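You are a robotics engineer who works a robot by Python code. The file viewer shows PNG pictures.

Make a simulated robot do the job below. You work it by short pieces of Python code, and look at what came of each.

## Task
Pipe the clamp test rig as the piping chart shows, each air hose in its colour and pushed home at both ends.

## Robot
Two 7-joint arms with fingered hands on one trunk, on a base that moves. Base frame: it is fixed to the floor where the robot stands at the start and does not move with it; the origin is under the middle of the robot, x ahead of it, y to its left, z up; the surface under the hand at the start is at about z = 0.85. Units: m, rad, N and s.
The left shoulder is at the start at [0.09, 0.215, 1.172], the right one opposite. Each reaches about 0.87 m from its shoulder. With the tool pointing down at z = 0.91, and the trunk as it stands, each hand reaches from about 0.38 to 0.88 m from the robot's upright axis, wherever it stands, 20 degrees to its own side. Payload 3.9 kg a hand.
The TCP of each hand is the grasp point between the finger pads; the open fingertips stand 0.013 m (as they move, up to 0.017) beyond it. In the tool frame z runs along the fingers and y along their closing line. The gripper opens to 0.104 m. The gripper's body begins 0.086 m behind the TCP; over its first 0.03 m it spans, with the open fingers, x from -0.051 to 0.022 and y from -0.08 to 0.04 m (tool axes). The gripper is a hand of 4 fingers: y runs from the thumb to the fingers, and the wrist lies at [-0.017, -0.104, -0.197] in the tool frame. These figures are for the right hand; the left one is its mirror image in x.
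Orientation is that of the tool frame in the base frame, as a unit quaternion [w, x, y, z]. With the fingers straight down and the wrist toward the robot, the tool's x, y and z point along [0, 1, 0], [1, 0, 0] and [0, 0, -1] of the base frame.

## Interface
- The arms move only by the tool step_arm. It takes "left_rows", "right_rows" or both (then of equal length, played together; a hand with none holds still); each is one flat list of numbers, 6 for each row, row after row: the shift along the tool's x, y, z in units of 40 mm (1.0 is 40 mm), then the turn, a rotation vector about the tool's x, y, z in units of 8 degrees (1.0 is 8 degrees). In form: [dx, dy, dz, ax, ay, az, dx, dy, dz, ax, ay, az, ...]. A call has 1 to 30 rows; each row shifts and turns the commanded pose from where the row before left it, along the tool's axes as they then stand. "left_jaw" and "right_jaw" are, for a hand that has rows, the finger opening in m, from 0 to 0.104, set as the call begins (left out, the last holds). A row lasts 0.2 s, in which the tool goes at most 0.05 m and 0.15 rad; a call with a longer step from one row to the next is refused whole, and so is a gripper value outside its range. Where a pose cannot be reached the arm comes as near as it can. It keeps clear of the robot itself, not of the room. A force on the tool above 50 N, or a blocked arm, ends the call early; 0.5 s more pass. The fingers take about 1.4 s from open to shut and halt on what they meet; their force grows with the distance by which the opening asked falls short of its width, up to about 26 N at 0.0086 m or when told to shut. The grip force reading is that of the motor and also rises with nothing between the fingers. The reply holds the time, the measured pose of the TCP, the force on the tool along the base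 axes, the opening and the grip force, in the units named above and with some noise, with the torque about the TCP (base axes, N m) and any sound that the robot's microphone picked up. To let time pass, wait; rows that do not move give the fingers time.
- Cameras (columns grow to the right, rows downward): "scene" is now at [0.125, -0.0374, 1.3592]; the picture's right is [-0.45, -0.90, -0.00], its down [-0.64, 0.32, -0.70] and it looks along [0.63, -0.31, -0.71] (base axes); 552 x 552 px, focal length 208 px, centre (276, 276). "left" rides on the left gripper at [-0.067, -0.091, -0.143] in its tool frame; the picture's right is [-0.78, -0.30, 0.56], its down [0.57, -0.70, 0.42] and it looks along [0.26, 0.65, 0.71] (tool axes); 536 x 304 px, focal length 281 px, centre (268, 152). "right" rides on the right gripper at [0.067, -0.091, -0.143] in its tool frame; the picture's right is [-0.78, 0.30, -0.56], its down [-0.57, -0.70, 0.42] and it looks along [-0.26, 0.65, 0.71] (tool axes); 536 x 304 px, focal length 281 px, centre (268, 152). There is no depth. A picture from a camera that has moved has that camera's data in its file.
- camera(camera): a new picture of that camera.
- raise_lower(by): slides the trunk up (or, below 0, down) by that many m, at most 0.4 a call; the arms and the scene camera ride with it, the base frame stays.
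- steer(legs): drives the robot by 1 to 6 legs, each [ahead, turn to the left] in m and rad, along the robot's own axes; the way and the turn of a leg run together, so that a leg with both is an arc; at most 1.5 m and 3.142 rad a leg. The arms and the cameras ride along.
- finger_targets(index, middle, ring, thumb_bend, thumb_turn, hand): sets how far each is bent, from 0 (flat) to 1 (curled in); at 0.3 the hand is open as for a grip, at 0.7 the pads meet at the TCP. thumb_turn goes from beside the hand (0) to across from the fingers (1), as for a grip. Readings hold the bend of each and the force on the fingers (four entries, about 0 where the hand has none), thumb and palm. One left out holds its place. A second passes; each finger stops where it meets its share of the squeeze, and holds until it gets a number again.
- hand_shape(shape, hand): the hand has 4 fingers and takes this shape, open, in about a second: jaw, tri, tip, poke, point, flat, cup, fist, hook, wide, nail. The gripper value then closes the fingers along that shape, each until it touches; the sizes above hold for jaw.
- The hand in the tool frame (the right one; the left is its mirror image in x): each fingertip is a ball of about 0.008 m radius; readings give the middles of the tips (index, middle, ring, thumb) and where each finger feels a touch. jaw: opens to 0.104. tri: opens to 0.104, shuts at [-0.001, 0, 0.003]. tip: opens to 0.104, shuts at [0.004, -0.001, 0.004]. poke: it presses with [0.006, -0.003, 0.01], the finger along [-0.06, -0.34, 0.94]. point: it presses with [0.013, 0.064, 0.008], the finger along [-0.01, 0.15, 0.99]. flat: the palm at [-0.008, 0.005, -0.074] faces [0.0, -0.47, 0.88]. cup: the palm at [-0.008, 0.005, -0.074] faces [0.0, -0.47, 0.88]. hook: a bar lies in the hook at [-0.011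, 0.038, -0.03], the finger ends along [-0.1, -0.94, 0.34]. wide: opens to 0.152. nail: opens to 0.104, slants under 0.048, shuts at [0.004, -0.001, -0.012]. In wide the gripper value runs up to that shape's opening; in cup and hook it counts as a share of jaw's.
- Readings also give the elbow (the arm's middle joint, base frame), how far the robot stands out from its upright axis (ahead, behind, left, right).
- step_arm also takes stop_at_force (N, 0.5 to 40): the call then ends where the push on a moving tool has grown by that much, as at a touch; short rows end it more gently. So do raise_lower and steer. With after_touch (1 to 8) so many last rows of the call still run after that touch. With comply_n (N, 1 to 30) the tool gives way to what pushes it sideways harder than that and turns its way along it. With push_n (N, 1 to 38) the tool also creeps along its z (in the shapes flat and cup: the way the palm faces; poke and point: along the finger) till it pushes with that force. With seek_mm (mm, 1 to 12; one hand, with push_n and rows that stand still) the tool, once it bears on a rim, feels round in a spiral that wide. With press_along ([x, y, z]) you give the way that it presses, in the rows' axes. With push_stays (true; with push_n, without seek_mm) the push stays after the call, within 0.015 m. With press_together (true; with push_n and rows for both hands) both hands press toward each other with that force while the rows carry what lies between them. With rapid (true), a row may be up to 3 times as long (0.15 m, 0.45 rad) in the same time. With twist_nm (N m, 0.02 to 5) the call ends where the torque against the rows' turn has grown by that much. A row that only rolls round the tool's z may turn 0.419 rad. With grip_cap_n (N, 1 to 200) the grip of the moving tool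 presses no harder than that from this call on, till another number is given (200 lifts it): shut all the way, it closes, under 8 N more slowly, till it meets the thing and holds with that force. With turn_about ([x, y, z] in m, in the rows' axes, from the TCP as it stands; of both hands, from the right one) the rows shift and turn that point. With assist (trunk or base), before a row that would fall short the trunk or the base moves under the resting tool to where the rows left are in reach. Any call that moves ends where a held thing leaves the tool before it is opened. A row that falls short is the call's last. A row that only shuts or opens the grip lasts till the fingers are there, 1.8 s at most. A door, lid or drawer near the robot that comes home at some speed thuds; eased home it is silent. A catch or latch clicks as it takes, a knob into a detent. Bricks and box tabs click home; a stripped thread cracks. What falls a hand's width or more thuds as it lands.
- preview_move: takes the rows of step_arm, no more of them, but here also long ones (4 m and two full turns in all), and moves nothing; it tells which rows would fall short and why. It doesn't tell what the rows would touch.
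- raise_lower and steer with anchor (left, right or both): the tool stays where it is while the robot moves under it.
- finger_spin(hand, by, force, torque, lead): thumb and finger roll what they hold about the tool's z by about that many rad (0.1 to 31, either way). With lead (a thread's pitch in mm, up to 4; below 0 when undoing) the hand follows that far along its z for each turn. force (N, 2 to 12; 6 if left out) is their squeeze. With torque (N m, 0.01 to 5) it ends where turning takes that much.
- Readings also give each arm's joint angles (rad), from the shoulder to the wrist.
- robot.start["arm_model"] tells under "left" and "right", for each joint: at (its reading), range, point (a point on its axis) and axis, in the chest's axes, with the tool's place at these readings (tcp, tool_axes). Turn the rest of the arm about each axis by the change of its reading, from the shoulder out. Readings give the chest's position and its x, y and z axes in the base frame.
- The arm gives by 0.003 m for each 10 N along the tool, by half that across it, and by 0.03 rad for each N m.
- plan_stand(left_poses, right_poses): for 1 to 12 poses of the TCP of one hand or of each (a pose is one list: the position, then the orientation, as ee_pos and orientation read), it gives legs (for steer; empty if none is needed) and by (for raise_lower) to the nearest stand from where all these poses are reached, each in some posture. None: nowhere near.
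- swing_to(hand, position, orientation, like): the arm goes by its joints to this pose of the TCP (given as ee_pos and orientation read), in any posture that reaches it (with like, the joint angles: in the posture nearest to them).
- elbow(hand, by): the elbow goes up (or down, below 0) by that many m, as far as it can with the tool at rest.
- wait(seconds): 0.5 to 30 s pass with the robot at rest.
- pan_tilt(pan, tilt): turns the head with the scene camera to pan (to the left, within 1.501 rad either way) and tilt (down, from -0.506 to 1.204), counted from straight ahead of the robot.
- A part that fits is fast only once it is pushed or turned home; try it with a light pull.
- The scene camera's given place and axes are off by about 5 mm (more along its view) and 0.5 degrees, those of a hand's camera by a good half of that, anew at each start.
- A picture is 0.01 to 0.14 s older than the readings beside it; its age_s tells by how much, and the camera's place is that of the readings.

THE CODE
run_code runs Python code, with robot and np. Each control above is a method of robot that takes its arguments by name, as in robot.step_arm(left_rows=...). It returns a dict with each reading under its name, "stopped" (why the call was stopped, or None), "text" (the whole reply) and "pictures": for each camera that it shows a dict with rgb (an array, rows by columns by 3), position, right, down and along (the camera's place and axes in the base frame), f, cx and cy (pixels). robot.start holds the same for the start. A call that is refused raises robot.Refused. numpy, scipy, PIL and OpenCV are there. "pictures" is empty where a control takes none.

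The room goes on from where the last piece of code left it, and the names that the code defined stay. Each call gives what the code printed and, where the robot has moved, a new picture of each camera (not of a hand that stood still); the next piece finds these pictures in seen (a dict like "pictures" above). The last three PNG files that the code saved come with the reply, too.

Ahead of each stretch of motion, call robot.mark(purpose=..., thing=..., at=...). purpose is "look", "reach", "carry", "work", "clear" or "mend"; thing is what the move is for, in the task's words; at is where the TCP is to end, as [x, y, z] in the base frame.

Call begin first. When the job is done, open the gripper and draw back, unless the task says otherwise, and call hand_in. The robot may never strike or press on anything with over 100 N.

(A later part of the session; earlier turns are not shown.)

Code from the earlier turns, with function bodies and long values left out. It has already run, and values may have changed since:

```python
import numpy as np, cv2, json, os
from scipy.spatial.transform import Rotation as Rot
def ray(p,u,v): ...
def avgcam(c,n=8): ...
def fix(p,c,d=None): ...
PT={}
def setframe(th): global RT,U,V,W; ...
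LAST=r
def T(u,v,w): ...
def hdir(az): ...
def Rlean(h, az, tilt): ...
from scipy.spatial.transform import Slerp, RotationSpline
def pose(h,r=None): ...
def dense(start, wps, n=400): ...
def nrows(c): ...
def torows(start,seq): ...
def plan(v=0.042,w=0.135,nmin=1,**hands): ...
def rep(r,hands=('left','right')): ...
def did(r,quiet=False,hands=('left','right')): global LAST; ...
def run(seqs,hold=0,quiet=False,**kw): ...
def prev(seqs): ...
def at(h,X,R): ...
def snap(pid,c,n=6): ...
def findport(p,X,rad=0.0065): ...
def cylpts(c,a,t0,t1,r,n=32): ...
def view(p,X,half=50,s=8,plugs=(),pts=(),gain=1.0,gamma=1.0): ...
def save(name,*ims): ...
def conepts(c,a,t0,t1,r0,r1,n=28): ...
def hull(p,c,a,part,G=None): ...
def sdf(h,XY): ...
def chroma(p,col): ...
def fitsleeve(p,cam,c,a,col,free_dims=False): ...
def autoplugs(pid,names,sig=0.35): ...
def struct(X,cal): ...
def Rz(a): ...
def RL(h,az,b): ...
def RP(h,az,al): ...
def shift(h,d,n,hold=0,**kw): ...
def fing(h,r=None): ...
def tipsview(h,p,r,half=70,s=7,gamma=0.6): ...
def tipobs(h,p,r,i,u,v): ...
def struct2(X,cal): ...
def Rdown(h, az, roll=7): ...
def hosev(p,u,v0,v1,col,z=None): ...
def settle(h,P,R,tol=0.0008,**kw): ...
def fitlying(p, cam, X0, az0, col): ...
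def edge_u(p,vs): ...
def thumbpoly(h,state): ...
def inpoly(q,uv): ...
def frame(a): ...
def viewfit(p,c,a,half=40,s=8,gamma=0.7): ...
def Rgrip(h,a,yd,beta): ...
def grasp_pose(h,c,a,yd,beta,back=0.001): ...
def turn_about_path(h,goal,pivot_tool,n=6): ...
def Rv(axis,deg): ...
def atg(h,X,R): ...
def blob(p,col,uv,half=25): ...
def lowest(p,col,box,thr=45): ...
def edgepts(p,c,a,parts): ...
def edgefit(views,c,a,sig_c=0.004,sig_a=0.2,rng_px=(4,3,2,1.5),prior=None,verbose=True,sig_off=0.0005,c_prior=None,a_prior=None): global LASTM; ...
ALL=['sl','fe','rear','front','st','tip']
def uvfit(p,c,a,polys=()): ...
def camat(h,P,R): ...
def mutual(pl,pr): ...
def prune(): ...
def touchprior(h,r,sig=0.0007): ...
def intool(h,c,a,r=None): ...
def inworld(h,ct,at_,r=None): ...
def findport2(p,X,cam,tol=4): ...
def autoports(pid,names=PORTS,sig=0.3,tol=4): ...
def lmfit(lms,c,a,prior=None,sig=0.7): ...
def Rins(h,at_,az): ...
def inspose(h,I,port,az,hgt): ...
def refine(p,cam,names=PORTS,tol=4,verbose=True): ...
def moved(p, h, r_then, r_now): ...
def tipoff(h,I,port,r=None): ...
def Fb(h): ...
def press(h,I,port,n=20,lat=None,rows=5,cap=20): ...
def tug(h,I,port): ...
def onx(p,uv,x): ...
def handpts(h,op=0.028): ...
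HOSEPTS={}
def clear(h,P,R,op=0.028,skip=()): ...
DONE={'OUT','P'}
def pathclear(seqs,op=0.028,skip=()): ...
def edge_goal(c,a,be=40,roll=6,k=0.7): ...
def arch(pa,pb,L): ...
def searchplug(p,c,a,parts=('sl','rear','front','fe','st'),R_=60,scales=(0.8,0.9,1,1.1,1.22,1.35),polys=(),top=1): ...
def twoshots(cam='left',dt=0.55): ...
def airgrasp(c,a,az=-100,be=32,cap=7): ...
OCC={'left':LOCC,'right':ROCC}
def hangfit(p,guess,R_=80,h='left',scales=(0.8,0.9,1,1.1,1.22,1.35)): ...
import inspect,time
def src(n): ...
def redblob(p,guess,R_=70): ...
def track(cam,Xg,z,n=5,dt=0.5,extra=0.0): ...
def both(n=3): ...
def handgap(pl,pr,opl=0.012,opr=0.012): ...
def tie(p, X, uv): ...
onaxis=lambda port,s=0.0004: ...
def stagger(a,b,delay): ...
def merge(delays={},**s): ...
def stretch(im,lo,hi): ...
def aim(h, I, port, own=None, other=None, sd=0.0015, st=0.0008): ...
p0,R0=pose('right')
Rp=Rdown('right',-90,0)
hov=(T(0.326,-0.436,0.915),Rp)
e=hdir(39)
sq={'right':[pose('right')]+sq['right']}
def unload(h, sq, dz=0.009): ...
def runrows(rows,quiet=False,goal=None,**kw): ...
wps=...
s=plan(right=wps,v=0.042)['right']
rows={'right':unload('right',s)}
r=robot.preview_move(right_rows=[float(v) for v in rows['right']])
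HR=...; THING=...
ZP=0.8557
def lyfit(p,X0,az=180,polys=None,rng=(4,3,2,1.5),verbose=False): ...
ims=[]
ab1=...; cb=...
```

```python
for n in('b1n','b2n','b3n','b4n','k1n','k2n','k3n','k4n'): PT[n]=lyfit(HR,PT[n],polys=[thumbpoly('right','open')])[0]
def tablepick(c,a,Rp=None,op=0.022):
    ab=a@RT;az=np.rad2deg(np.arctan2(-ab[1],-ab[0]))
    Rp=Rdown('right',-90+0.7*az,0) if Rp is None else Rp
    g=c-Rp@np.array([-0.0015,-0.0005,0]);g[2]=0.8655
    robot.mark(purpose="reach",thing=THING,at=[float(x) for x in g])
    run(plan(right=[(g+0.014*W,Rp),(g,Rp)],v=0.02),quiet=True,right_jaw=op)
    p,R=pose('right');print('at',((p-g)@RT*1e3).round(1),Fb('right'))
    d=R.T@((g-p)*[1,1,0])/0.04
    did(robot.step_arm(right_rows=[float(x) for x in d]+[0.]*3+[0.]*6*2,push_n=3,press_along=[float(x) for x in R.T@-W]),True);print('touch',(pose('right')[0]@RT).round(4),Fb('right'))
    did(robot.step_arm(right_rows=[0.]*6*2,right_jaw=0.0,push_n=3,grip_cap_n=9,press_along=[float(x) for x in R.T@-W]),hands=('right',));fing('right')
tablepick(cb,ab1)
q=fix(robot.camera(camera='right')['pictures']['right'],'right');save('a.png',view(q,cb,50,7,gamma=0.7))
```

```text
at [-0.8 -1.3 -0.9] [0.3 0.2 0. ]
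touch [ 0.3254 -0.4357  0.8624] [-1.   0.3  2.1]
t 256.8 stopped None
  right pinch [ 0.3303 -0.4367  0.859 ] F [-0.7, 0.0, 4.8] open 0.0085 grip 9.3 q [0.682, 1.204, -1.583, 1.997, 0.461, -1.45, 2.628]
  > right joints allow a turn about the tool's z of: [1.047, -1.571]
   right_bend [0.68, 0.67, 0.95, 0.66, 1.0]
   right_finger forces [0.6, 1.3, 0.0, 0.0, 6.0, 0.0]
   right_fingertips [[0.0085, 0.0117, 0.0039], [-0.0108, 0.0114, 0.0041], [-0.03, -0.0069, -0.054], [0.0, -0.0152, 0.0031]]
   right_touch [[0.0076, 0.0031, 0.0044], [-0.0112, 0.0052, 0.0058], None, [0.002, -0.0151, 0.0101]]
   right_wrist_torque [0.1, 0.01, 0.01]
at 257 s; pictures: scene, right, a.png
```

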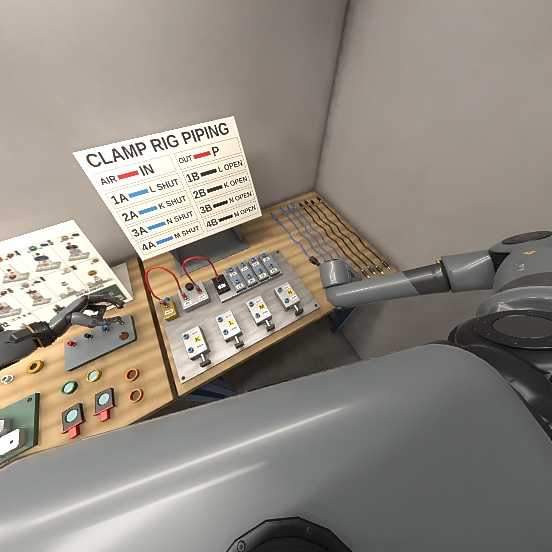

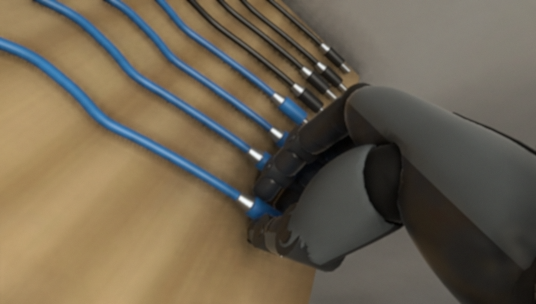

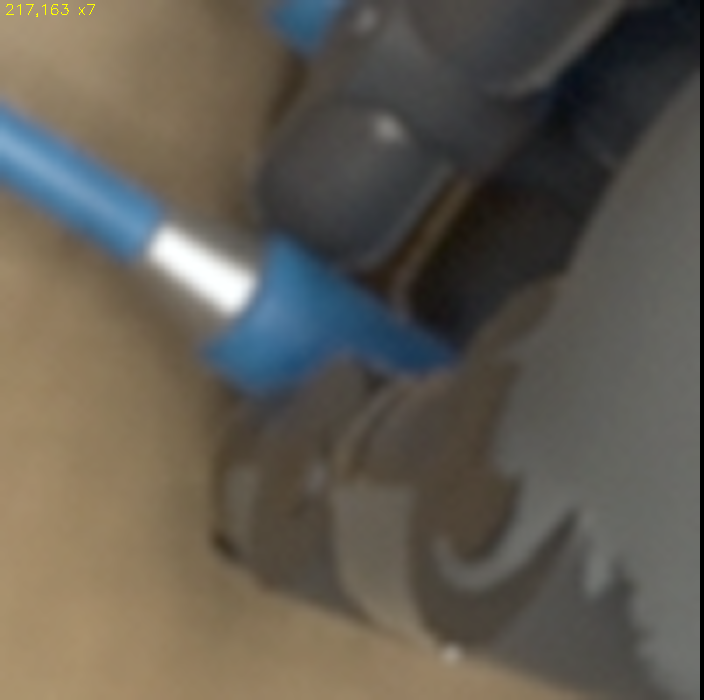

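```python
def dragedge(u=0.224,v=None,z=0.859):
    p,R=pose('right');b=p@RT;v=b[1] if v is None else v;Rp=Rdown('right',-90,0)
    g=T(u,v,z)
    robot.mark(purpose="carry",thing=THING,at=[float(x) for x in g])
    s=plan(right=[(T(b[0]-0.004,b[1],b[2]+0.006),R),(T(0.255,v,b[2]+0.005),Rp),(g,Rp)],v=0.026)['right']
    runrows({'right':torows((p-0.002*W,R),s)},goal={'right':(g,Rp)});fing('right')
    q=fix(robot.camera(camera='right')['pictures']['right'],'right')
    did(robot.step_arm(right_rows=[0.]*6*3,right_jaw=0.03),True)
    return q,fix(avgcam('right',2),'right')
E0,E1=dragedge()
X=pose('right')[0]-0.008*W
save('a.png',view(E0,X,60,5,gamma=0.7),view(E1,X,60,5,gamma=0.7))
```

```text
t 258.5 stopped None
  right pinch [ 0.2272 -0.436   0.8559] F [-0.3, 0.3, -0.5] open 0.0097 grip 9.1 q [0.524, 1.375, -1.658, 2.189, 0.279, -1.445, 2.789]
  > right joints allow a turn about the tool's z of: [0.873, -1.571]
  err right [-0.8  0.8  0.6] mm 0.28 deg
   right_bend [0.69, 0.68, 1.0, 0.66, 1.0]
   right_finger forces [3.8, 3.3, 0.0, 0.0, 7.2, 0.1]
   right_fingertips [[0.0085, 0.0117, 0.0039], [-0.0114, 0.0115, 0.0026], [-0.0301, -0.0035, -0.0653], [0.0, -0.0125, 0.0017]]
   right_touch [[0.0087, 0.0046, 0.0047], [-0.0119, 0.0045, 0.005], None, [-0.0001, -0.0067, 0.0032]]
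   right_wrist_torque [0.02, 0.0, 0.01]
at 260 s; pictures: scene, right, a.png
```

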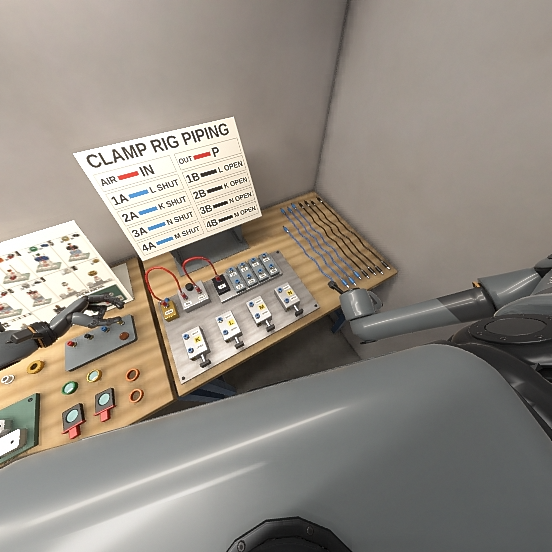

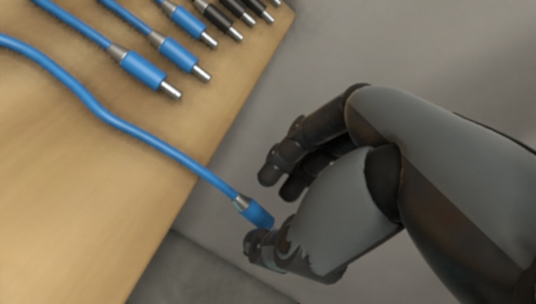

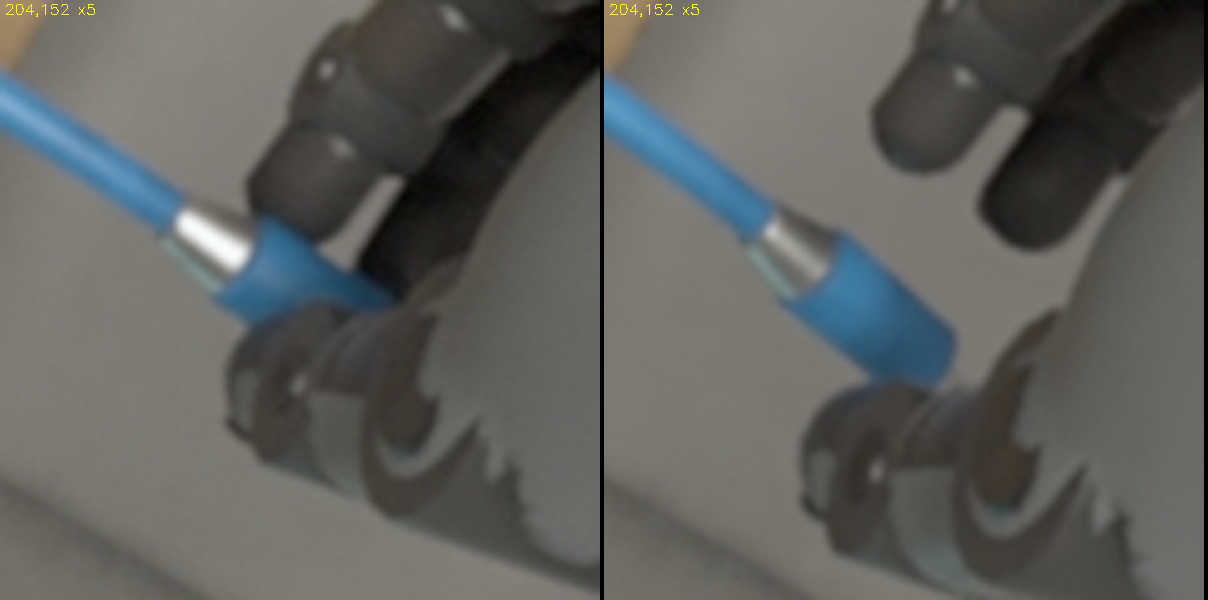

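```python
def edgepose(E0,E1):
    P,R=pose('right');c0=P+R@np.array([-0.001,-0.001,0.004]);a0=-R[:,0]
    c0,a0=edgefit([(E0,['sl','fe','rear'],[thumbpoly('right','shut')],1)],c0,a0,sig_c=0.002,sig_a=0.05,sig_off=1e-5,verbose=False,rng_px=(3,2,1.5))
    print('held',intool('right',c0,a0))
    ag=a0-0.2*W;ag/=np.linalg.norm(ag)
    cg,sc=searchplug(E1,c0-0.006*W,ag,parts=('sl','rear','front','fe'),R_=12,scales=(0.97,1,1.03),polys=[thumbpoly('right','open')])
    pri=lambda c,a:[(c-c0)@V/0.0015,((c-c0)@U-0.0007)/0.0015,(a-a0)@V/0.06]
    c,a=edgefit([(E1,['sl','fe','rear','front'],[thumbpoly('right','open')],1)],cg,ag,sig_c=0.01,sig_a=0.3,sig_off=1e-5,prior=pri)
    print('free',(c@RT).round(4),(a@RT).round(3),'droop',np.rad2deg(np.arcsin(-a[2])).round(1),'moved',((c-c0)@RT*1e3).round(1));return c,a
ce,ae=edgepose(E0,E1)
save('a.png',viewfit(E1,ce,ae,40,8))
for be in(30,35,40):
    g=edge_goal(ce,ae,be=be,roll=6);print(be,clear('right',*g,0.03))
```

```text
held (array([-0.    , -0.0015,  0.0053]), array([-0.9991, -0.0142, -0.0398]))
fit n 44 rms 0.46 sd mm [0.8 1.  1.7] deg [1.4 0.5] off [[0.0, -0.0, -0.1]]
free [ 0.2246 -0.4361  0.8432] [-0.97  -0.019 -0.244] droop 14.1 moved [  1.2  -1.6 -11. ]
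30 [(5, 'bench', 'index'), (26, 'plate', 'camera'), (54, 'N', 'camera')]
35 [(9, 'bench', 'index'), (39, 'plate', 'camera'), (58, 'N', 'camera')]
40 [(12, 'bench', 'index'), (52, 'plate', 'camera'), (63, 'N', 'camera')]
at 260 s; pictures: a.png
```

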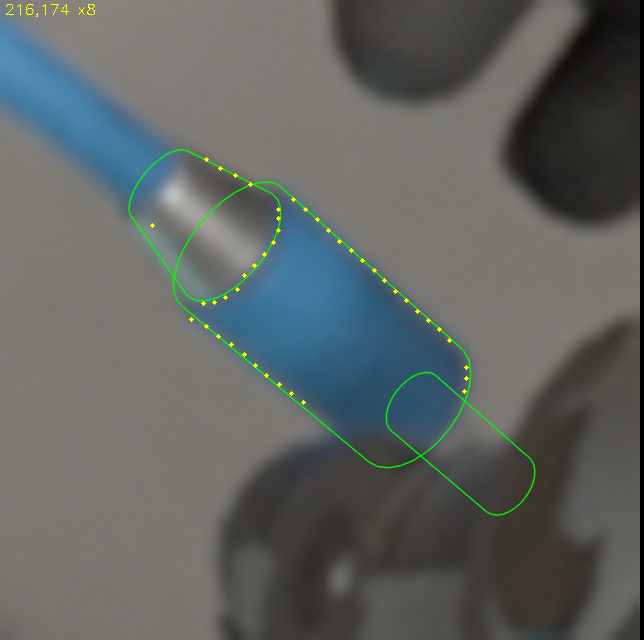

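```python
def egoal(c,a,be=34,roll=6,bias=0.0012,back=0.001):
    P,R=edge_goal(c,a,be=be,roll=roll);return (P+R[:,0]*bias-a*back,R)
g=egoal(ce,ae);sq=plan(right=[g],v=0.02,w=0.12);pathclear(sq,0.03);r=prev(sq)
if 'every row' in r['text']:
    robot.mark(purpose="reach",thing=THING,at=[float(x) for x in g[0]])
    E1r=LAST;run(sq)
    E2=fix(avgcam('right',2),'right')
    c2,a2=edgefit([(E1,['sl','fe','rear','front'],[thumbpoly('right','open')],1),(E2,['sl','fe','rear','front','st'],[thumbpoly('right','open')],1)],ce,ae,sig_c=0.004,sig_a=0.2,sig_off=0.0004)
    print((c2@RT).round(4),(a2@RT).round(3),intool('right',c2,a2))
    save('a.png',viewfit(E1,c2,a2,40,7),viewfit(E2,c2,a2,40,7))
```

```text
clearance right [((6, 'bench', 'index'), 8), ((9, 'bench', 'index'), 7), ((13, 'bench', 'index'), 6)]
9 rows: every row is in reach
right fingertips at the last pose, as now bent (base frame): [[0.348, -0.38, 0.835], [0.335, -0.386, 0.848], [0.351, -0.356, 0.907], [0.329, -0.339, 0.846]]
t 262.5 stopped None
  right pinch [ 0.2327 -0.4364  0.8388] F [0.7, 0.6, 0.1] open 0.0303 grip 0.0 q [0.756, 1.04, -1.606, 1.78, 0.993, -1.745, 2.117]
  > right joints allow a turn about the tool's z of: [1.222, -3.665]
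  err right [ 0.6  0.1 -1. ] mm 0.59 deg
fit n 82 rms 0.58 sd mm [0.6 0.5 0.6] deg [0.9 0.5] off [[-0.1, -0.0, -0.1], [0.1, 0.1, -0.2]]
[ 0.224  -0.4368  0.8423] [-0.972 -0.016 -0.233] (array([-0.0048, -0.0003,  0.0069]), array([-0.5675,  0.0114,  0.8233]))
at 263 s; pictures: scene, right, a.png
```

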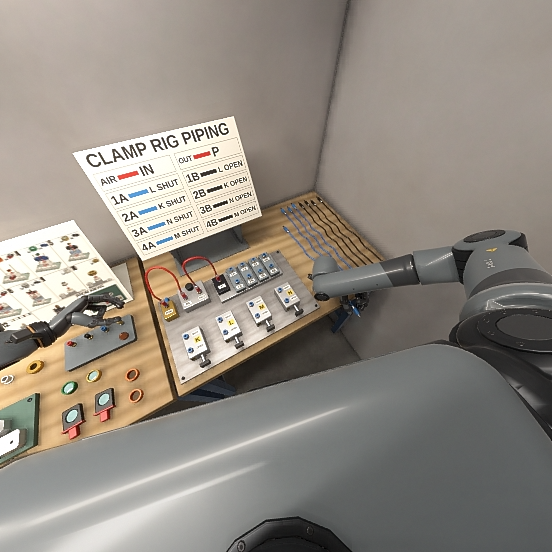

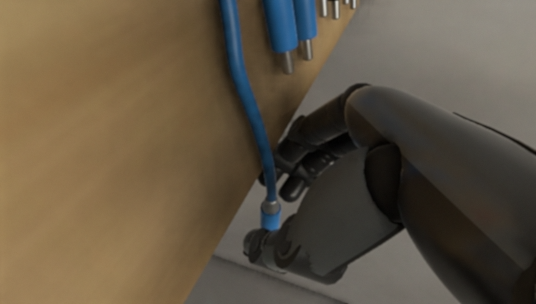

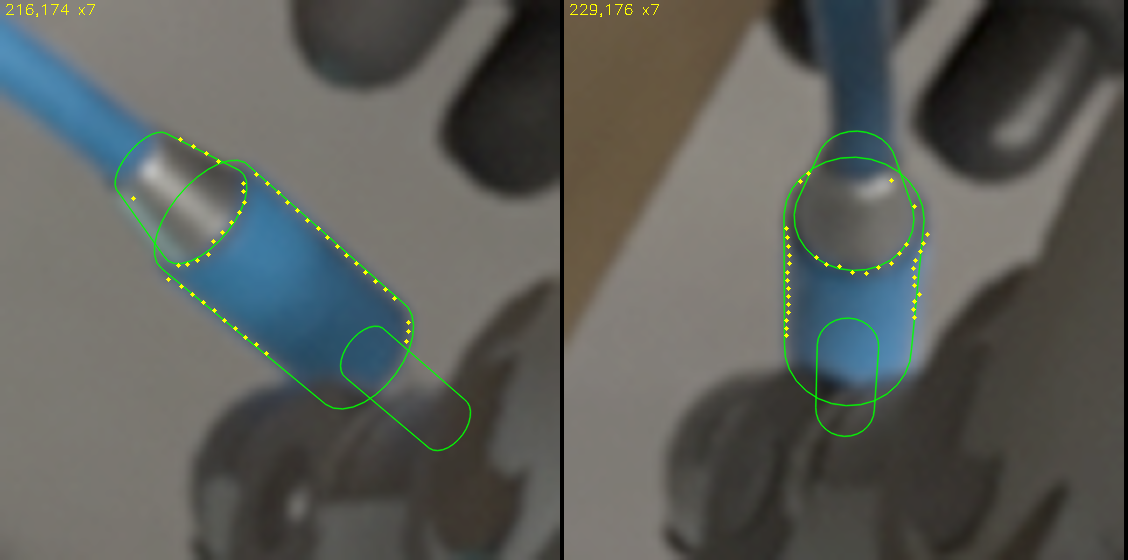

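```python
did(robot.step_arm(right_rows=[0.]*6*5,right_jaw=0.0,grip_cap_n=14),hands=('right',));fing('right')
E3=fix(avgcam('right',2),'right');save('a.png',view(E3,pose('right')[0],45,7,gamma=0.7))
```

```text
t 264.8 stopped None
  right pinch [ 0.2325 -0.4367  0.8387] F [0.6, 0.6, 0.4] open 0.0047 grip 11.8 q [0.756, 1.042, -1.606, 1.782, 0.991, -1.745, 2.117]
  > right joints allow a turn about the tool's z of: [1.222, -3.665]
   right_bend [0.69, 0.7, 1.0, 0.67, 1.0]
   right_finger forces [5.0, 5.6, 0.0, 0.1, 10.8, 0.0]
   right_fingertips [[0.0076, 0.0101, 0.0039], [-0.0107, 0.0076, 0.0042], [-0.0297, -0.0069, -0.0622], [-0.0001, -0.012, 0.0026]]
   right_touch [[0.0036, 0.0064, 0.0018], [-0.0071, 0.004, 0.0074], None, [0.0001, -0.0064, 0.0027]]
   right_wrist_torque [0.01, 0.01, -0.02]
at 265 s; pictures: scene, right, a.png
```

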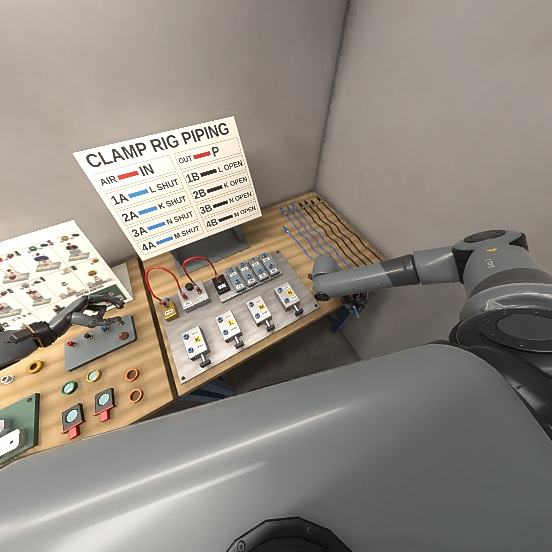

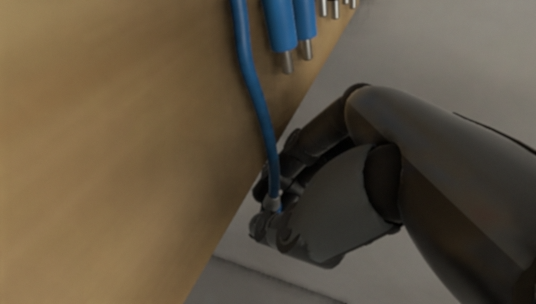

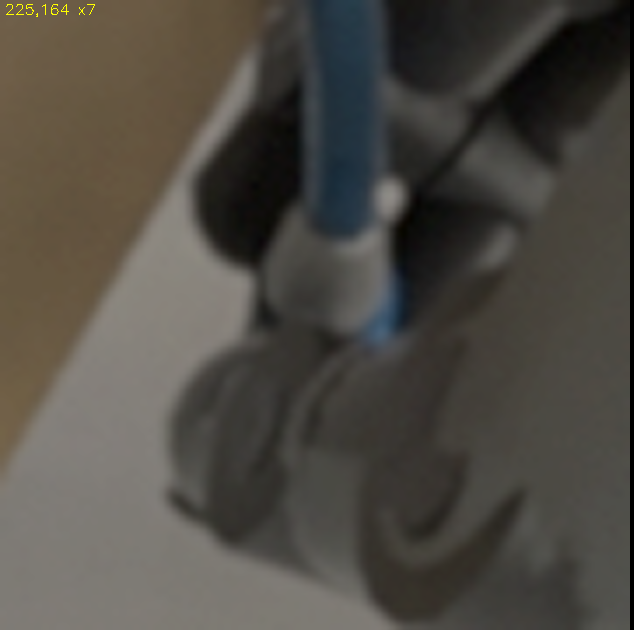

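```python
for i in range(2):
    did(robot.wait(seconds=0.5),True);print(LAST['t']);fing('right')
E3=fix(avgcam('right',2),'right');save('a.png',view(E3,pose('right')[0],45,7,gamma=0.6))
```

```text
265.3
   right_bend [0.69, 0.7, 1.0, 0.67, 1.0]
   right_finger forces [4.9, 6.6, 0.0, 0.1, 11.8, 0.0]
   right_fingertips [[0.0077, 0.0086, 0.0044], [-0.0107, 0.0076, 0.0042], [-0.0298, -0.0043, -0.0637], [-0.0001, -0.012, 0.0026]]
   right_touch [[0.0039, 0.0058, 0.0026], [-0.0074, 0.0048, 0.008], None, [-0.0007, -0.0063, 0.0035]]
   right_wrist_torque [-0.01, -0.02, -0.01]
265.8
   right_bend [0.7, 0.7, 1.0, 0.67, 1.0]
   right_finger forces [6.1, 7.5, 0.1, 0.1, 13.3, 0.1]
   right_fingertips [[0.0077, 0.0083, 0.0026], [-0.0107, 0.0076, 0.0042], [-0.0306, -0.0037, -0.0638], [-0.0001, -0.012, 0.0026]]
   right_touch [[0.0044, 0.005, 0.001], [-0.0072, 0.0045, 0.0072], None, [-0.0008, -0.0057, 0.0034]]
   right_wrist_torque [0.0, 0.02, 0.0]
at 266 s; pictures: scene, a.png
```

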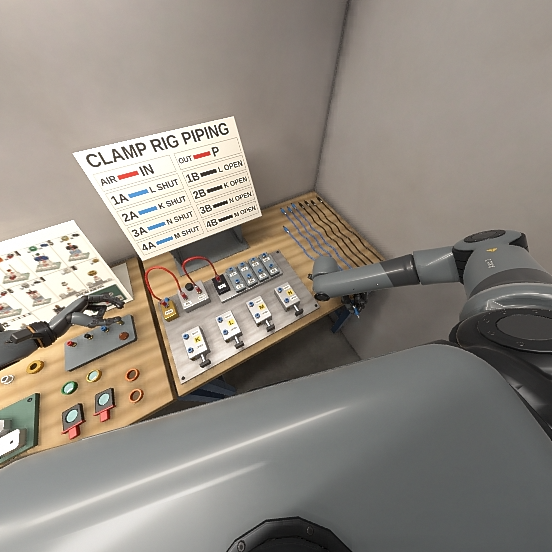

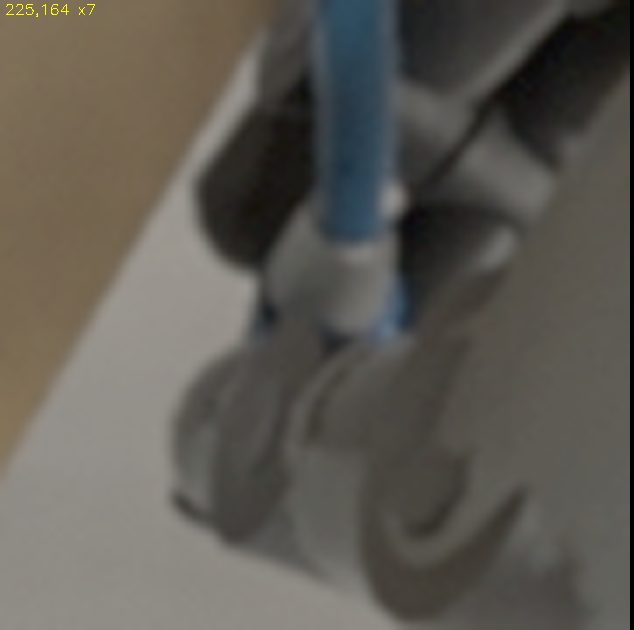

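```python
def timed(h,wps,speed,w=0.135,start=None,amax=0.012):
    # rows along a rounded path; speed(P) is the step per row allowed at P
    P,Rr=dense(start or pose(h),wps,1500);ds=np.linalg.norm(np.diff(P,axis=0),axis=1);dr=(Rr[1:]*Rr[:-1].inv()).magnitude()
    L=np.maximum(ds,dr*0.042/w)+1e-9;vm=np.array([min(speed(p)*l/max(d,1e-9),0.042) for p,l,d in zip(P[1:],L,ds)]);vm=np.r_[0.006,vm];vm[-1]=0.004
    for i in range(1,len(vm)): vm[i]=min(vm[i],np.sqrt(vm[i-1]**2+2*amax*L[i-1]))
    for i in range(len(vm)-2,-1,-1): vm[i]=min(vm[i],np.sqrt(vm[i+1]**2+2*amax*L[i]))
    c=np.r_[0,np.cumsum(2*L/(vm[1:]+vm[:-1]))];n=int(np.ceil(c[-1]));t=np.linspace(0,c[-1],n+1)[1:]
    return list(zip(np.stack([np.interp(t,c,P[:,k]) for k in range(3)],1),Slerp(c,Rr)(np.clip(t,0,c[-1])).as_matrix()))
RH=Rv(V,-25)@Rlean('right',90,-22)
p0,R0=pose('right');b0=p0@RT
top=atg('right',T(0.48,-0.475,1.47),RH)
Rm=Slerp([0,1],Rot.from_matrix([R0,RH]))(0.25).as_matrix()
wR=[(T(b0[0],b0[1],0.90),R0),(T(0.29,b0[1]-0.005,1.02),Rm),(top[0]-0.30*W,RH),top]
sR=timed('right',wR,lambda p:0.009 if 1.215<p[2]<1.30 else 0.042)
l0,RL0=pose('left');RLg=Rlean('left',-100,28)
wait_=atg('left',T(0.46,-0.25,1.11),RLg)
sL=plan(left=[(T(0.50,0.22,1.08),RL0),(T(0.45,0.02,1.16),RLg),wait_])['left']
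print(len(sR),len(sL))
sq=merge({'left':max(0,len(sR)-len(sL)-3)},left=sL,right=sR)
pathclear(sq,0.03);print(min(handgap(a,b) for a,b in zip(sq['left'],sq['right'])))
def prevall(sq):
    # preview in thinned rows so that the whole way is covered
    n=len(next(iter(sq.values())));k=int(np.ceil(n/30));idx=list(range(n-1,-1,-k))[::-1]
    return prev({h:[s[i] for i in idx] for h,s in sq.items()})
r=prevall(sq)
```

```text
34 17
 clearance left [((45, 'AIR-IN', 'middle'), 19), ((52, 'AIR-IN', 'middle'), 20), ((56, 'AIR-IN', 'index'), 18)]
 clearance right [((13, 'bench', 'index'), 0), ((30, 'bench', 'index'), 1), ((51, 'bench', 'index'), 2)]
(154, 'camera', 'camera')
17 rows: left hand would fall short: row 9, 10, 11, 12, 13, 14 (row 9: joint 3, 5 at its end (1 is at the shoulder); short by 0.023 m and 0.017 rad; another posture of the arm reaches the last pose; with assist the robot looks for a place from which the rows are in reach)
left fingertips at the last pose, as now bent (base frame): [[0.535, -0.126, 1.116], [0.533, -0.109, 1.107], [0.499, -0.068, 1.149], [0.488, -0.122, 1.113]]
right fingertips at the last pose, as now bent (base frame): [[0.594, -0.319, 1.474], [0.596, -0.337, 1.479], [0.555, -0.34, 1.538], [0.577, -0.331, 1.468]]
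at 266 s; pictures: scene
```

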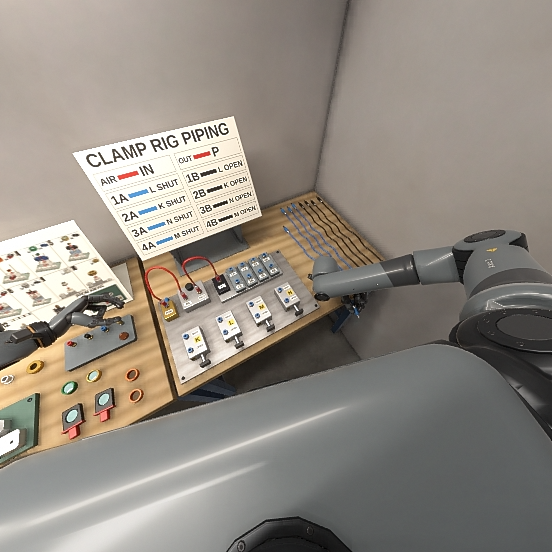

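```python
cands={
'a':[(T(0.47,0.22,1.00),Rlean('left',-110,40)),(T(0.44,0.02,1.04),Rlean('left',-110,30)),wait_],
'b':[(T(0.55,0.23,1.10),Rlean('left',-100,40)),(T(0.54,0.02,1.14),Rlean('left',-100,30)),wait_],
'c':[(T(0.46,0.22,0.99),Rlean('left',-95,30)),(T(0.43,0.02,1.02),Rlean('left',-100,28)),wait_],
'd':[(T(0.47,0.22,1.00),Rlean('left',-120,45)),(T(0.44,0.02,1.05),Rlean('left',-120,40)),wait_]}
for k,w_ in cands.items():
    s=plan(left=w_);print(k);pathclear(s,0.03);r=robot.preview_move(left_rows=torows(pose('left'),s['left']));print('  ',len(s['left']),r['text'].split('\n')[0])
```

```text
a
 clearance left [((33, 'AIR-IN', 'middle'), 5), ((35, 'AIR-IN', 'middle'), 4), ((35, 'AIR-IN', 'ring'), 6)]
   16 every row is in reach
b
 clearance left [((40, 'AIR-IN', 'middle'), 6), ((47, 'OUT-P', 'middle'), 9), ((49, 'AIR-IN', 'thumb'), 5)]
   17 left hand would fall short: row 4, 5, 6, 7, 8, 9 (row 4: joint 3, 5 at its end (1 is at the shoulder); short by 0.04 m and 0.07 rad; another posture of the arm reaches the last pose; with assist the robot looks for a place from which the rows are in reach)
c
 clearance left [((46, 'AIR-IN', 'index'), 5), ((49, 'AIR-IN', 'index'), 6), ((51, 'AIR-IN', 'middle'), 7)]
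   17 left hand would fall short: row 7, 8, 9, 10, 11, 12, 13, 14, 15, 16 (row 7: joint 3, 7 at its end (1 is at the shoulder); short by 0.032 m and 0.017 rad; another posture of the arm reaches the last pose; with assist the robot looks for a place from which the rows are in reach)
d
 clearance left [((21, 'AIR-IN', 'palm'), 6), ((27, 'AIR-IN', 'middle'), 5), ((28, 'AIR-IN', 'palm'), 7)]
   16 every row is in reach
at 266 s; pictures: scene
```

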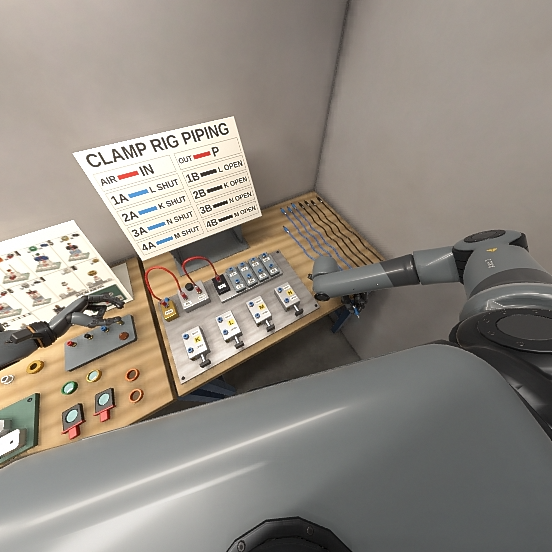

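```python
sL=plan(left=cands['a'])['left']
sR=timed('right',wR,lambda p:0.0105 if 1.225<p[2]<1.29 else 0.046,amax=0.016);print(len(sR))
if len(sR)>30:
    sR=timed('right',wR,lambda p:0.012 if 1.23<p[2]<1.285 else 0.046,amax=0.02);print(len(sR))
sq=merge({'left':len(sR)-len(sL)-2},left=sL,right=sR)
r=prev(sq)
if 'every row' in r['text'] and len(sR)<=30:
    robot.mark(purpose="carry",thing=THING,at=[float(x) for x in top[0]])
    run(sq,left_jaw=0.05);fing('right')
```

```text
29
29 rows: every row is in reach
left fingertips at the last pose, as now bent (base frame): [[0.535, -0.127, 1.116], [0.533, -0.109, 1.107], [0.499, -0.068, 1.149], [0.488, -0.122, 1.113]]
right fingertips at the last pose, as now bent (base frame): [[0.594, -0.319, 1.474], [0.595, -0.337, 1.479], [0.554, -0.34, 1.538], [0.576, -0.332, 1.468]]
t 272.1 stopped None
  left pinch [ 0.4594 -0.2539  1.1152] F [-1.1, -0.6, -1.0] open 0.0489 grip 0.2 q [1.637, 0.707, -1.56, 1.852, -2.265, 0.951, -1.075]
  right pinch [ 0.4834 -0.4683  1.471 ] F [-0.2, 0.7, -0.3] open 0.0046 grip 14.0 q [1.548, 1.838, -1.045, 2.157, 1.211, -1.033, 0.606]
  > left joints allow a turn about the tool's z of: [3.316, -5.061]
  > right joints allow a turn about the tool's z of: [2.443, -3.316]
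  err left [-0.8  0.7  1.9] mm 0.09 deg
  err right [1.9 1.3 1.8] mm 0.21 deg
   right_bend [0.69, 0.7, 1.0, 0.67, 1.0]
   right_finger forces [7.2, 9.5, 0.0, 0.0, 13.5, 0.1]
   right_fingertips [[0.0076, 0.0085, 0.0042], [-0.0103, 0.0064, 0.0031], [-0.0306, -0.0037, -0.0638], [-0.0012, -0.0124, 0.0028]]
   right_touch [[0.0035, 0.006, 0.0012], [-0.0073, 0.0037, 0.0073], None, [-0.0012, -0.0052, 0.0022]]
   right_wrist_torque [0.0, -0.01, 0.04]
at 272 s; pictures: scene, right, left
```

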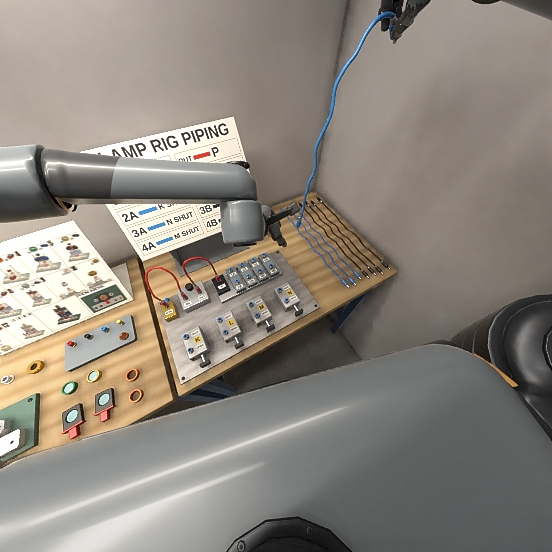

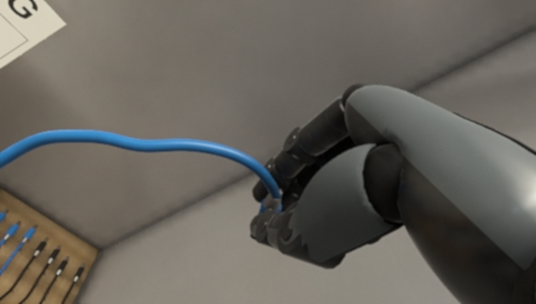

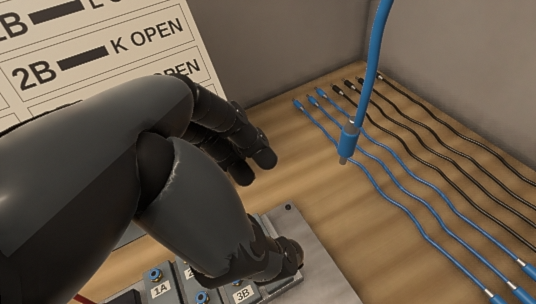

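```python
def series(cam='left',n=8,dt=0.17):
    did(robot.wait(seconds=0.5),True);out=[];t0=time.time()
    for i in range(n):
        out.append(fix(robot.camera(camera=cam)['pictures'][cam],cam));out[-1]['wall']=time.time()-t0
        time.sleep(max(0,t0+(i+1)*dt-time.time()))
    return out
S=series();SC=fix(robot.camera(camera='scene')['pictures']['scene'],'scene')
print([round(p['wall'],2) for p in S])
o,d=ray(S[0],348,140);guess=o+d*0.2
fits=[hangfit(p,guess,R_=60) for p in S]
for c,a,s in fits: print((c@RT).round(4),(a@RT).round(2),round(s,2))
save('a.png',*[view(p,guess,60,2,[f[:2]],gamma=0.7) for p,f in zip(S[:6],fits)]);save('b.png',view(SC,fits[-1][0],30,8,[fits[-1][:2]]))
```

```text
[1.16, 2.04, 2.53, 3.07, 3.48, 3.95, 4.48, 4.9]
[ 0.4704 -0.3709  1.0816] [ 0.08 -0.19 -0.98] 0.66
[ 0.4475 -0.332   1.1111] [ 0.04 -0.01 -1.  ] 1.1
[ 0.4492 -0.3309  1.1118] [-0.02  0.05 -1.  ] 1.07
[ 0.4497 -0.3283  1.1143] [-0.02  0.04 -1.  ] 1.06
[ 0.4501 -0.3289  1.1134] [-0.02  0.04 -1.  ] 1.06
[ 0.454  -0.3311  1.108 ] [ 0.01  0.01 -1.  ] 1.08
[ 0.4545 -0.3294  1.1113] [-0.    0.05 -1.  ] 1.07
[ 0.4546 -0.3295  1.1111] [-0.    0.05 -1.  ] 1.07
at 276 s; pictures: scene, a.png, b.png
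```

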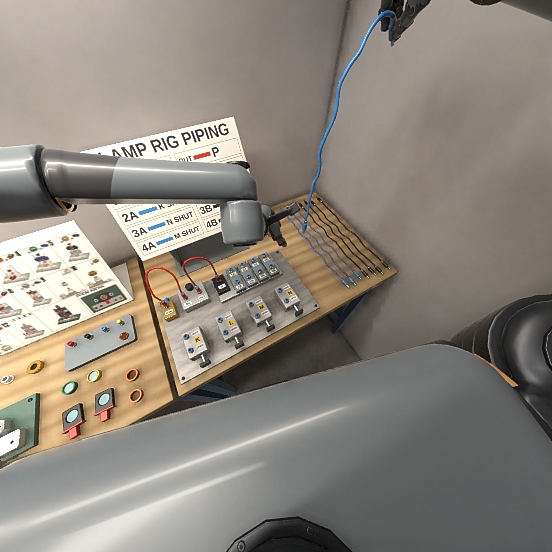

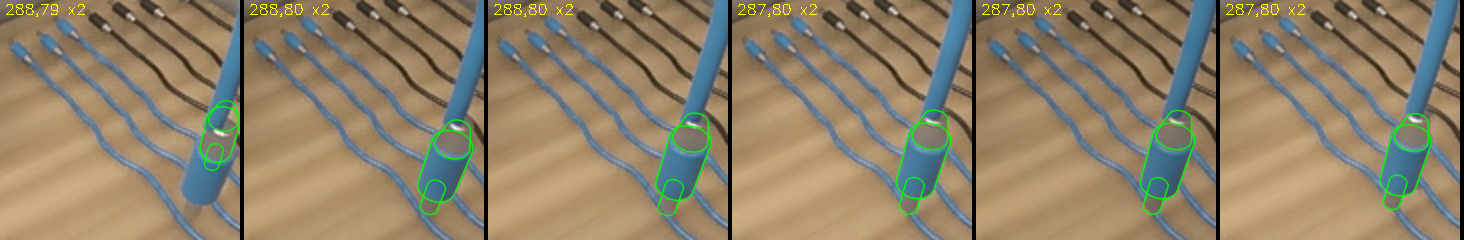

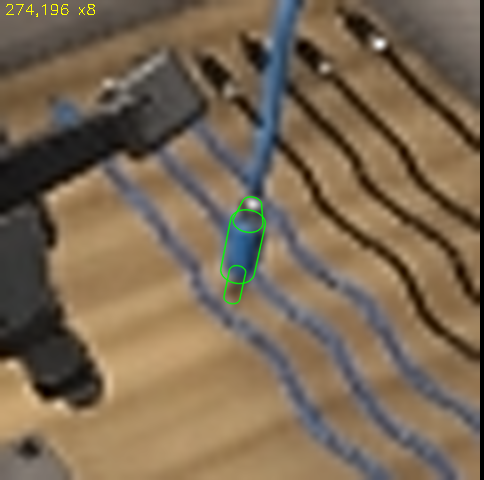

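```python
def series(cam='left',n=6,dt=0.5):
    out=[]
    for i in range(n):
        w=did(robot.wait(seconds=dt),True);p=fix(robot.camera(camera=cam)['pictures'][cam],cam);p['t']=w['t']-p.get('age_s',0);out.append(p)
    return out
def trackfit(S,guess,R_=70,h='left',scales=(0.85,0.92,1,1.08,1.17)):
    out=[]
    for p in S:
        c,a,s=hangfit(p,guess,R_=R_,h=h,scales=scales);out.append((p['t'],c,a,s));print(round(p['t'],2),(c@RT).round(4),(a@RT).round(2),round(s,2))
    return out
guess=T(0.452,-0.33,1.111)
S=series(n=7);F=trackfit(S,guess);fing('right')
save('a.png',*[view(p,guess,70,1.5,[f[1:3]],gamma=0.7) for p,f in zip(S,F)])
```

```text
278.95 [ 0.4335 -0.3441  1.1112] [-0.   -0.03 -1.  ] 1.09
279.48 [ 0.4401 -0.3429  1.1144] [-0.   -0.01 -1.  ] 1.08
280.07 [ 0.4385 -0.3427  1.1137] [-0.  0. -1.] 1.05
280.56 [ 0.4401 -0.3454  1.109 ] [ 0.02 -0.04 -1.  ] 1.06
281.08 [ 0.4397 -0.3448  1.1099] [ 0.02 -0.04 -1.  ] 1.06
281.57 [ 0.4403 -0.3458  1.1085] [ 0.02 -0.03 -1.  ] 1.05
282.06 [ 0.4402 -0.3457  1.1087] [ 0.02 -0.03 -1.  ] 1.05
   right_bend [0.68, 0.71, 1.0, 0.67, 1.0]
   right_finger forces [9.5, 6.3, 0.0, 0.0, 10.6, 0.0]
   right_fingertips [[0.0082, 0.0104, 0.0049], [-0.0109, 0.0044, 0.0032], [-0.0306, -0.0037, -0.0638], [0.0005, -0.0124, 0.0029]]
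   right_touch [[0.0043, 0.0064, 0.0029], [-0.0055, 0.0015, 0.0056], None, [0.001, -0.006, 0.0024]]
   right_wrist_torque [-0.02, -0.01, 0.0]
at 282 s; pictures: scene, a.png
```

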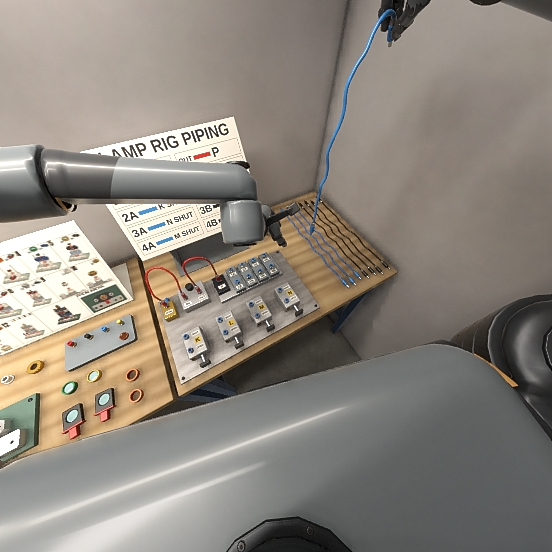

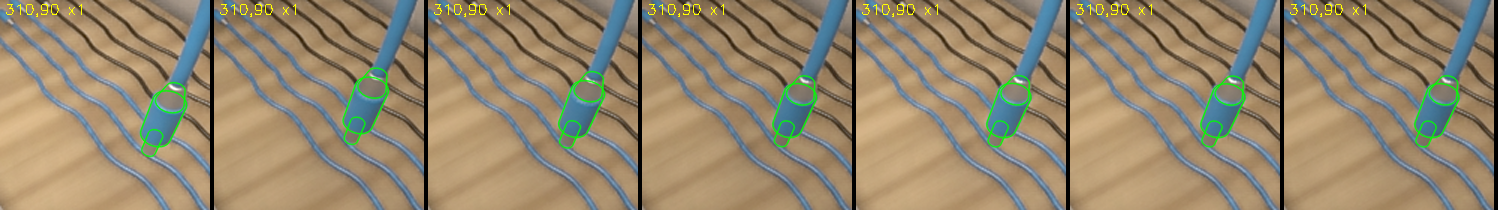

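```python
def airgrasp2(c,a,az=-100,be=26,cap=13,op=0.04,xb=0.002):
    e=hdir(az);yl=Rlean('left',az,be)[:,1];a=a*0.5-W*0.5;a/=np.linalg.norm(a)
    def goal(c):
        P,R=grasp_pose('left',c,a,yl,be,back=0.002);return (P-R[:,0]*xb,R)
    gp=goal(c)
    robot.mark(purpose="reach",thing=THING,at=[float(x) for x in gp[0]])
    run(plan(left=[(gp[0]-e*0.035,gp[1]),gp],v=0.026),left_jaw=op,quiet=True)
    q=fix(robot.camera(camera='left')['pictures']['left'],'left');pol=[thumbpoly('left','open')]
    c1,sc=searchplug(q,c,a,R_=22,scales=(0.96,1,1.04),polys=pol)
    c1,a1=edgefit([(q,ALL,pol,1)],c1,a,sig_c=0.01,sig_a=0.1,verbose=False,sig_off=1e-5,rng_px=(3,2,1.5),prior=lambda cc,aa:[(cc[2]-c[2])/0.0015])
    print('plug',(c1@RT).round(4),round(sc,2),'in tool',intool('left',c1,a1));im=viewfit(q,c1,a1,45,6)
    if np.linalg.norm(c1-c)>0.014 or sc<0.5: save('a.png',im);print('NOT GRASPED');return False
    P,R=pose('left');d=R.T@(goal(c1)[0]-P);print('corr',(d*1e3).round(1))
    if np.linalg.norm(d[[0,2]])>0.004: run({'left':[(P+R@d,R)]},quiet=True);d=d*0
    did(robot.step_arm(left_rows=[float(x) for x in d/0.04]+[0.]*3+[0.]*6*4,left_jaw=0.0,grip_cap_n=cap),hands=('left',));fing('left');fing('right')
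    q=fix(robot.camera(camera='left')['pictures']['left'],'left');save('a.png',im,view(q,c1,45,6,gamma=0.7));return True
ok=airgrasp2(T(0.4402,-0.3458,1.1092),F[-1][2])
```

```text
plug [ 0.4395 -0.3448  1.1102] 0.93 in tool (array([ 0.0041, -0.0033,  0.003 ]), array([ 0.4533, -0.0451,  0.8902]))
corr [-0.3 -2.3 -3.3]
t 285.3 stopped None
  left pinch [ 0.4391 -0.3519  1.1162] F [0.5, 0.4, 0.2] open 0.0078 grip 0.1 q [1.674, 0.37, -1.511, 1.529, -2.225, 1.019, -1.115]
  > left joints allow a turn about the tool's z of: [2.793, -1.92]
   left_bend [0.66, 0.68, 0.95, 0.67, 1.0]
   left_finger forces [0.0, 1.3, 0.0, 0.0, 1.2, 0.1]
   left_fingertips [[-0.0078, 0.0134, 0.0041], [0.0109, 0.0103, 0.0049], [0.0304, -0.0076, -0.0539], [0.0003, -0.0136, 0.0031]]
   left_touch [None, [0.0068, 0.0051, 0.006], None, [0.0009, -0.0066, 0.0028]]
   left_wrist_torque [-0.01, -0.01, 0.0]
   right_bend [0.69, 0.71, 1.0, 0.67, 1.0]
   right_finger forces [11.0, 6.8, 0.0, 0.0, 11.7, 0.0]
   right_fingertips [[0.0082, 0.0104, 0.0049], [-0.0109, 0.0044, 0.0032], [-0.0306, -0.0037, -0.0638], [-0.0009, -0.0125, 0.0028]]
   right_touch [[0.0041, 0.0054, 0.0034], [-0.0069, 0.0019, 0.006], None, [0.0001, -0.007, 0.0027]]
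   right_wrist_torque [-0.01, -0.05, 0.0]
at 285 s; pictures: scene, left, a.png
```

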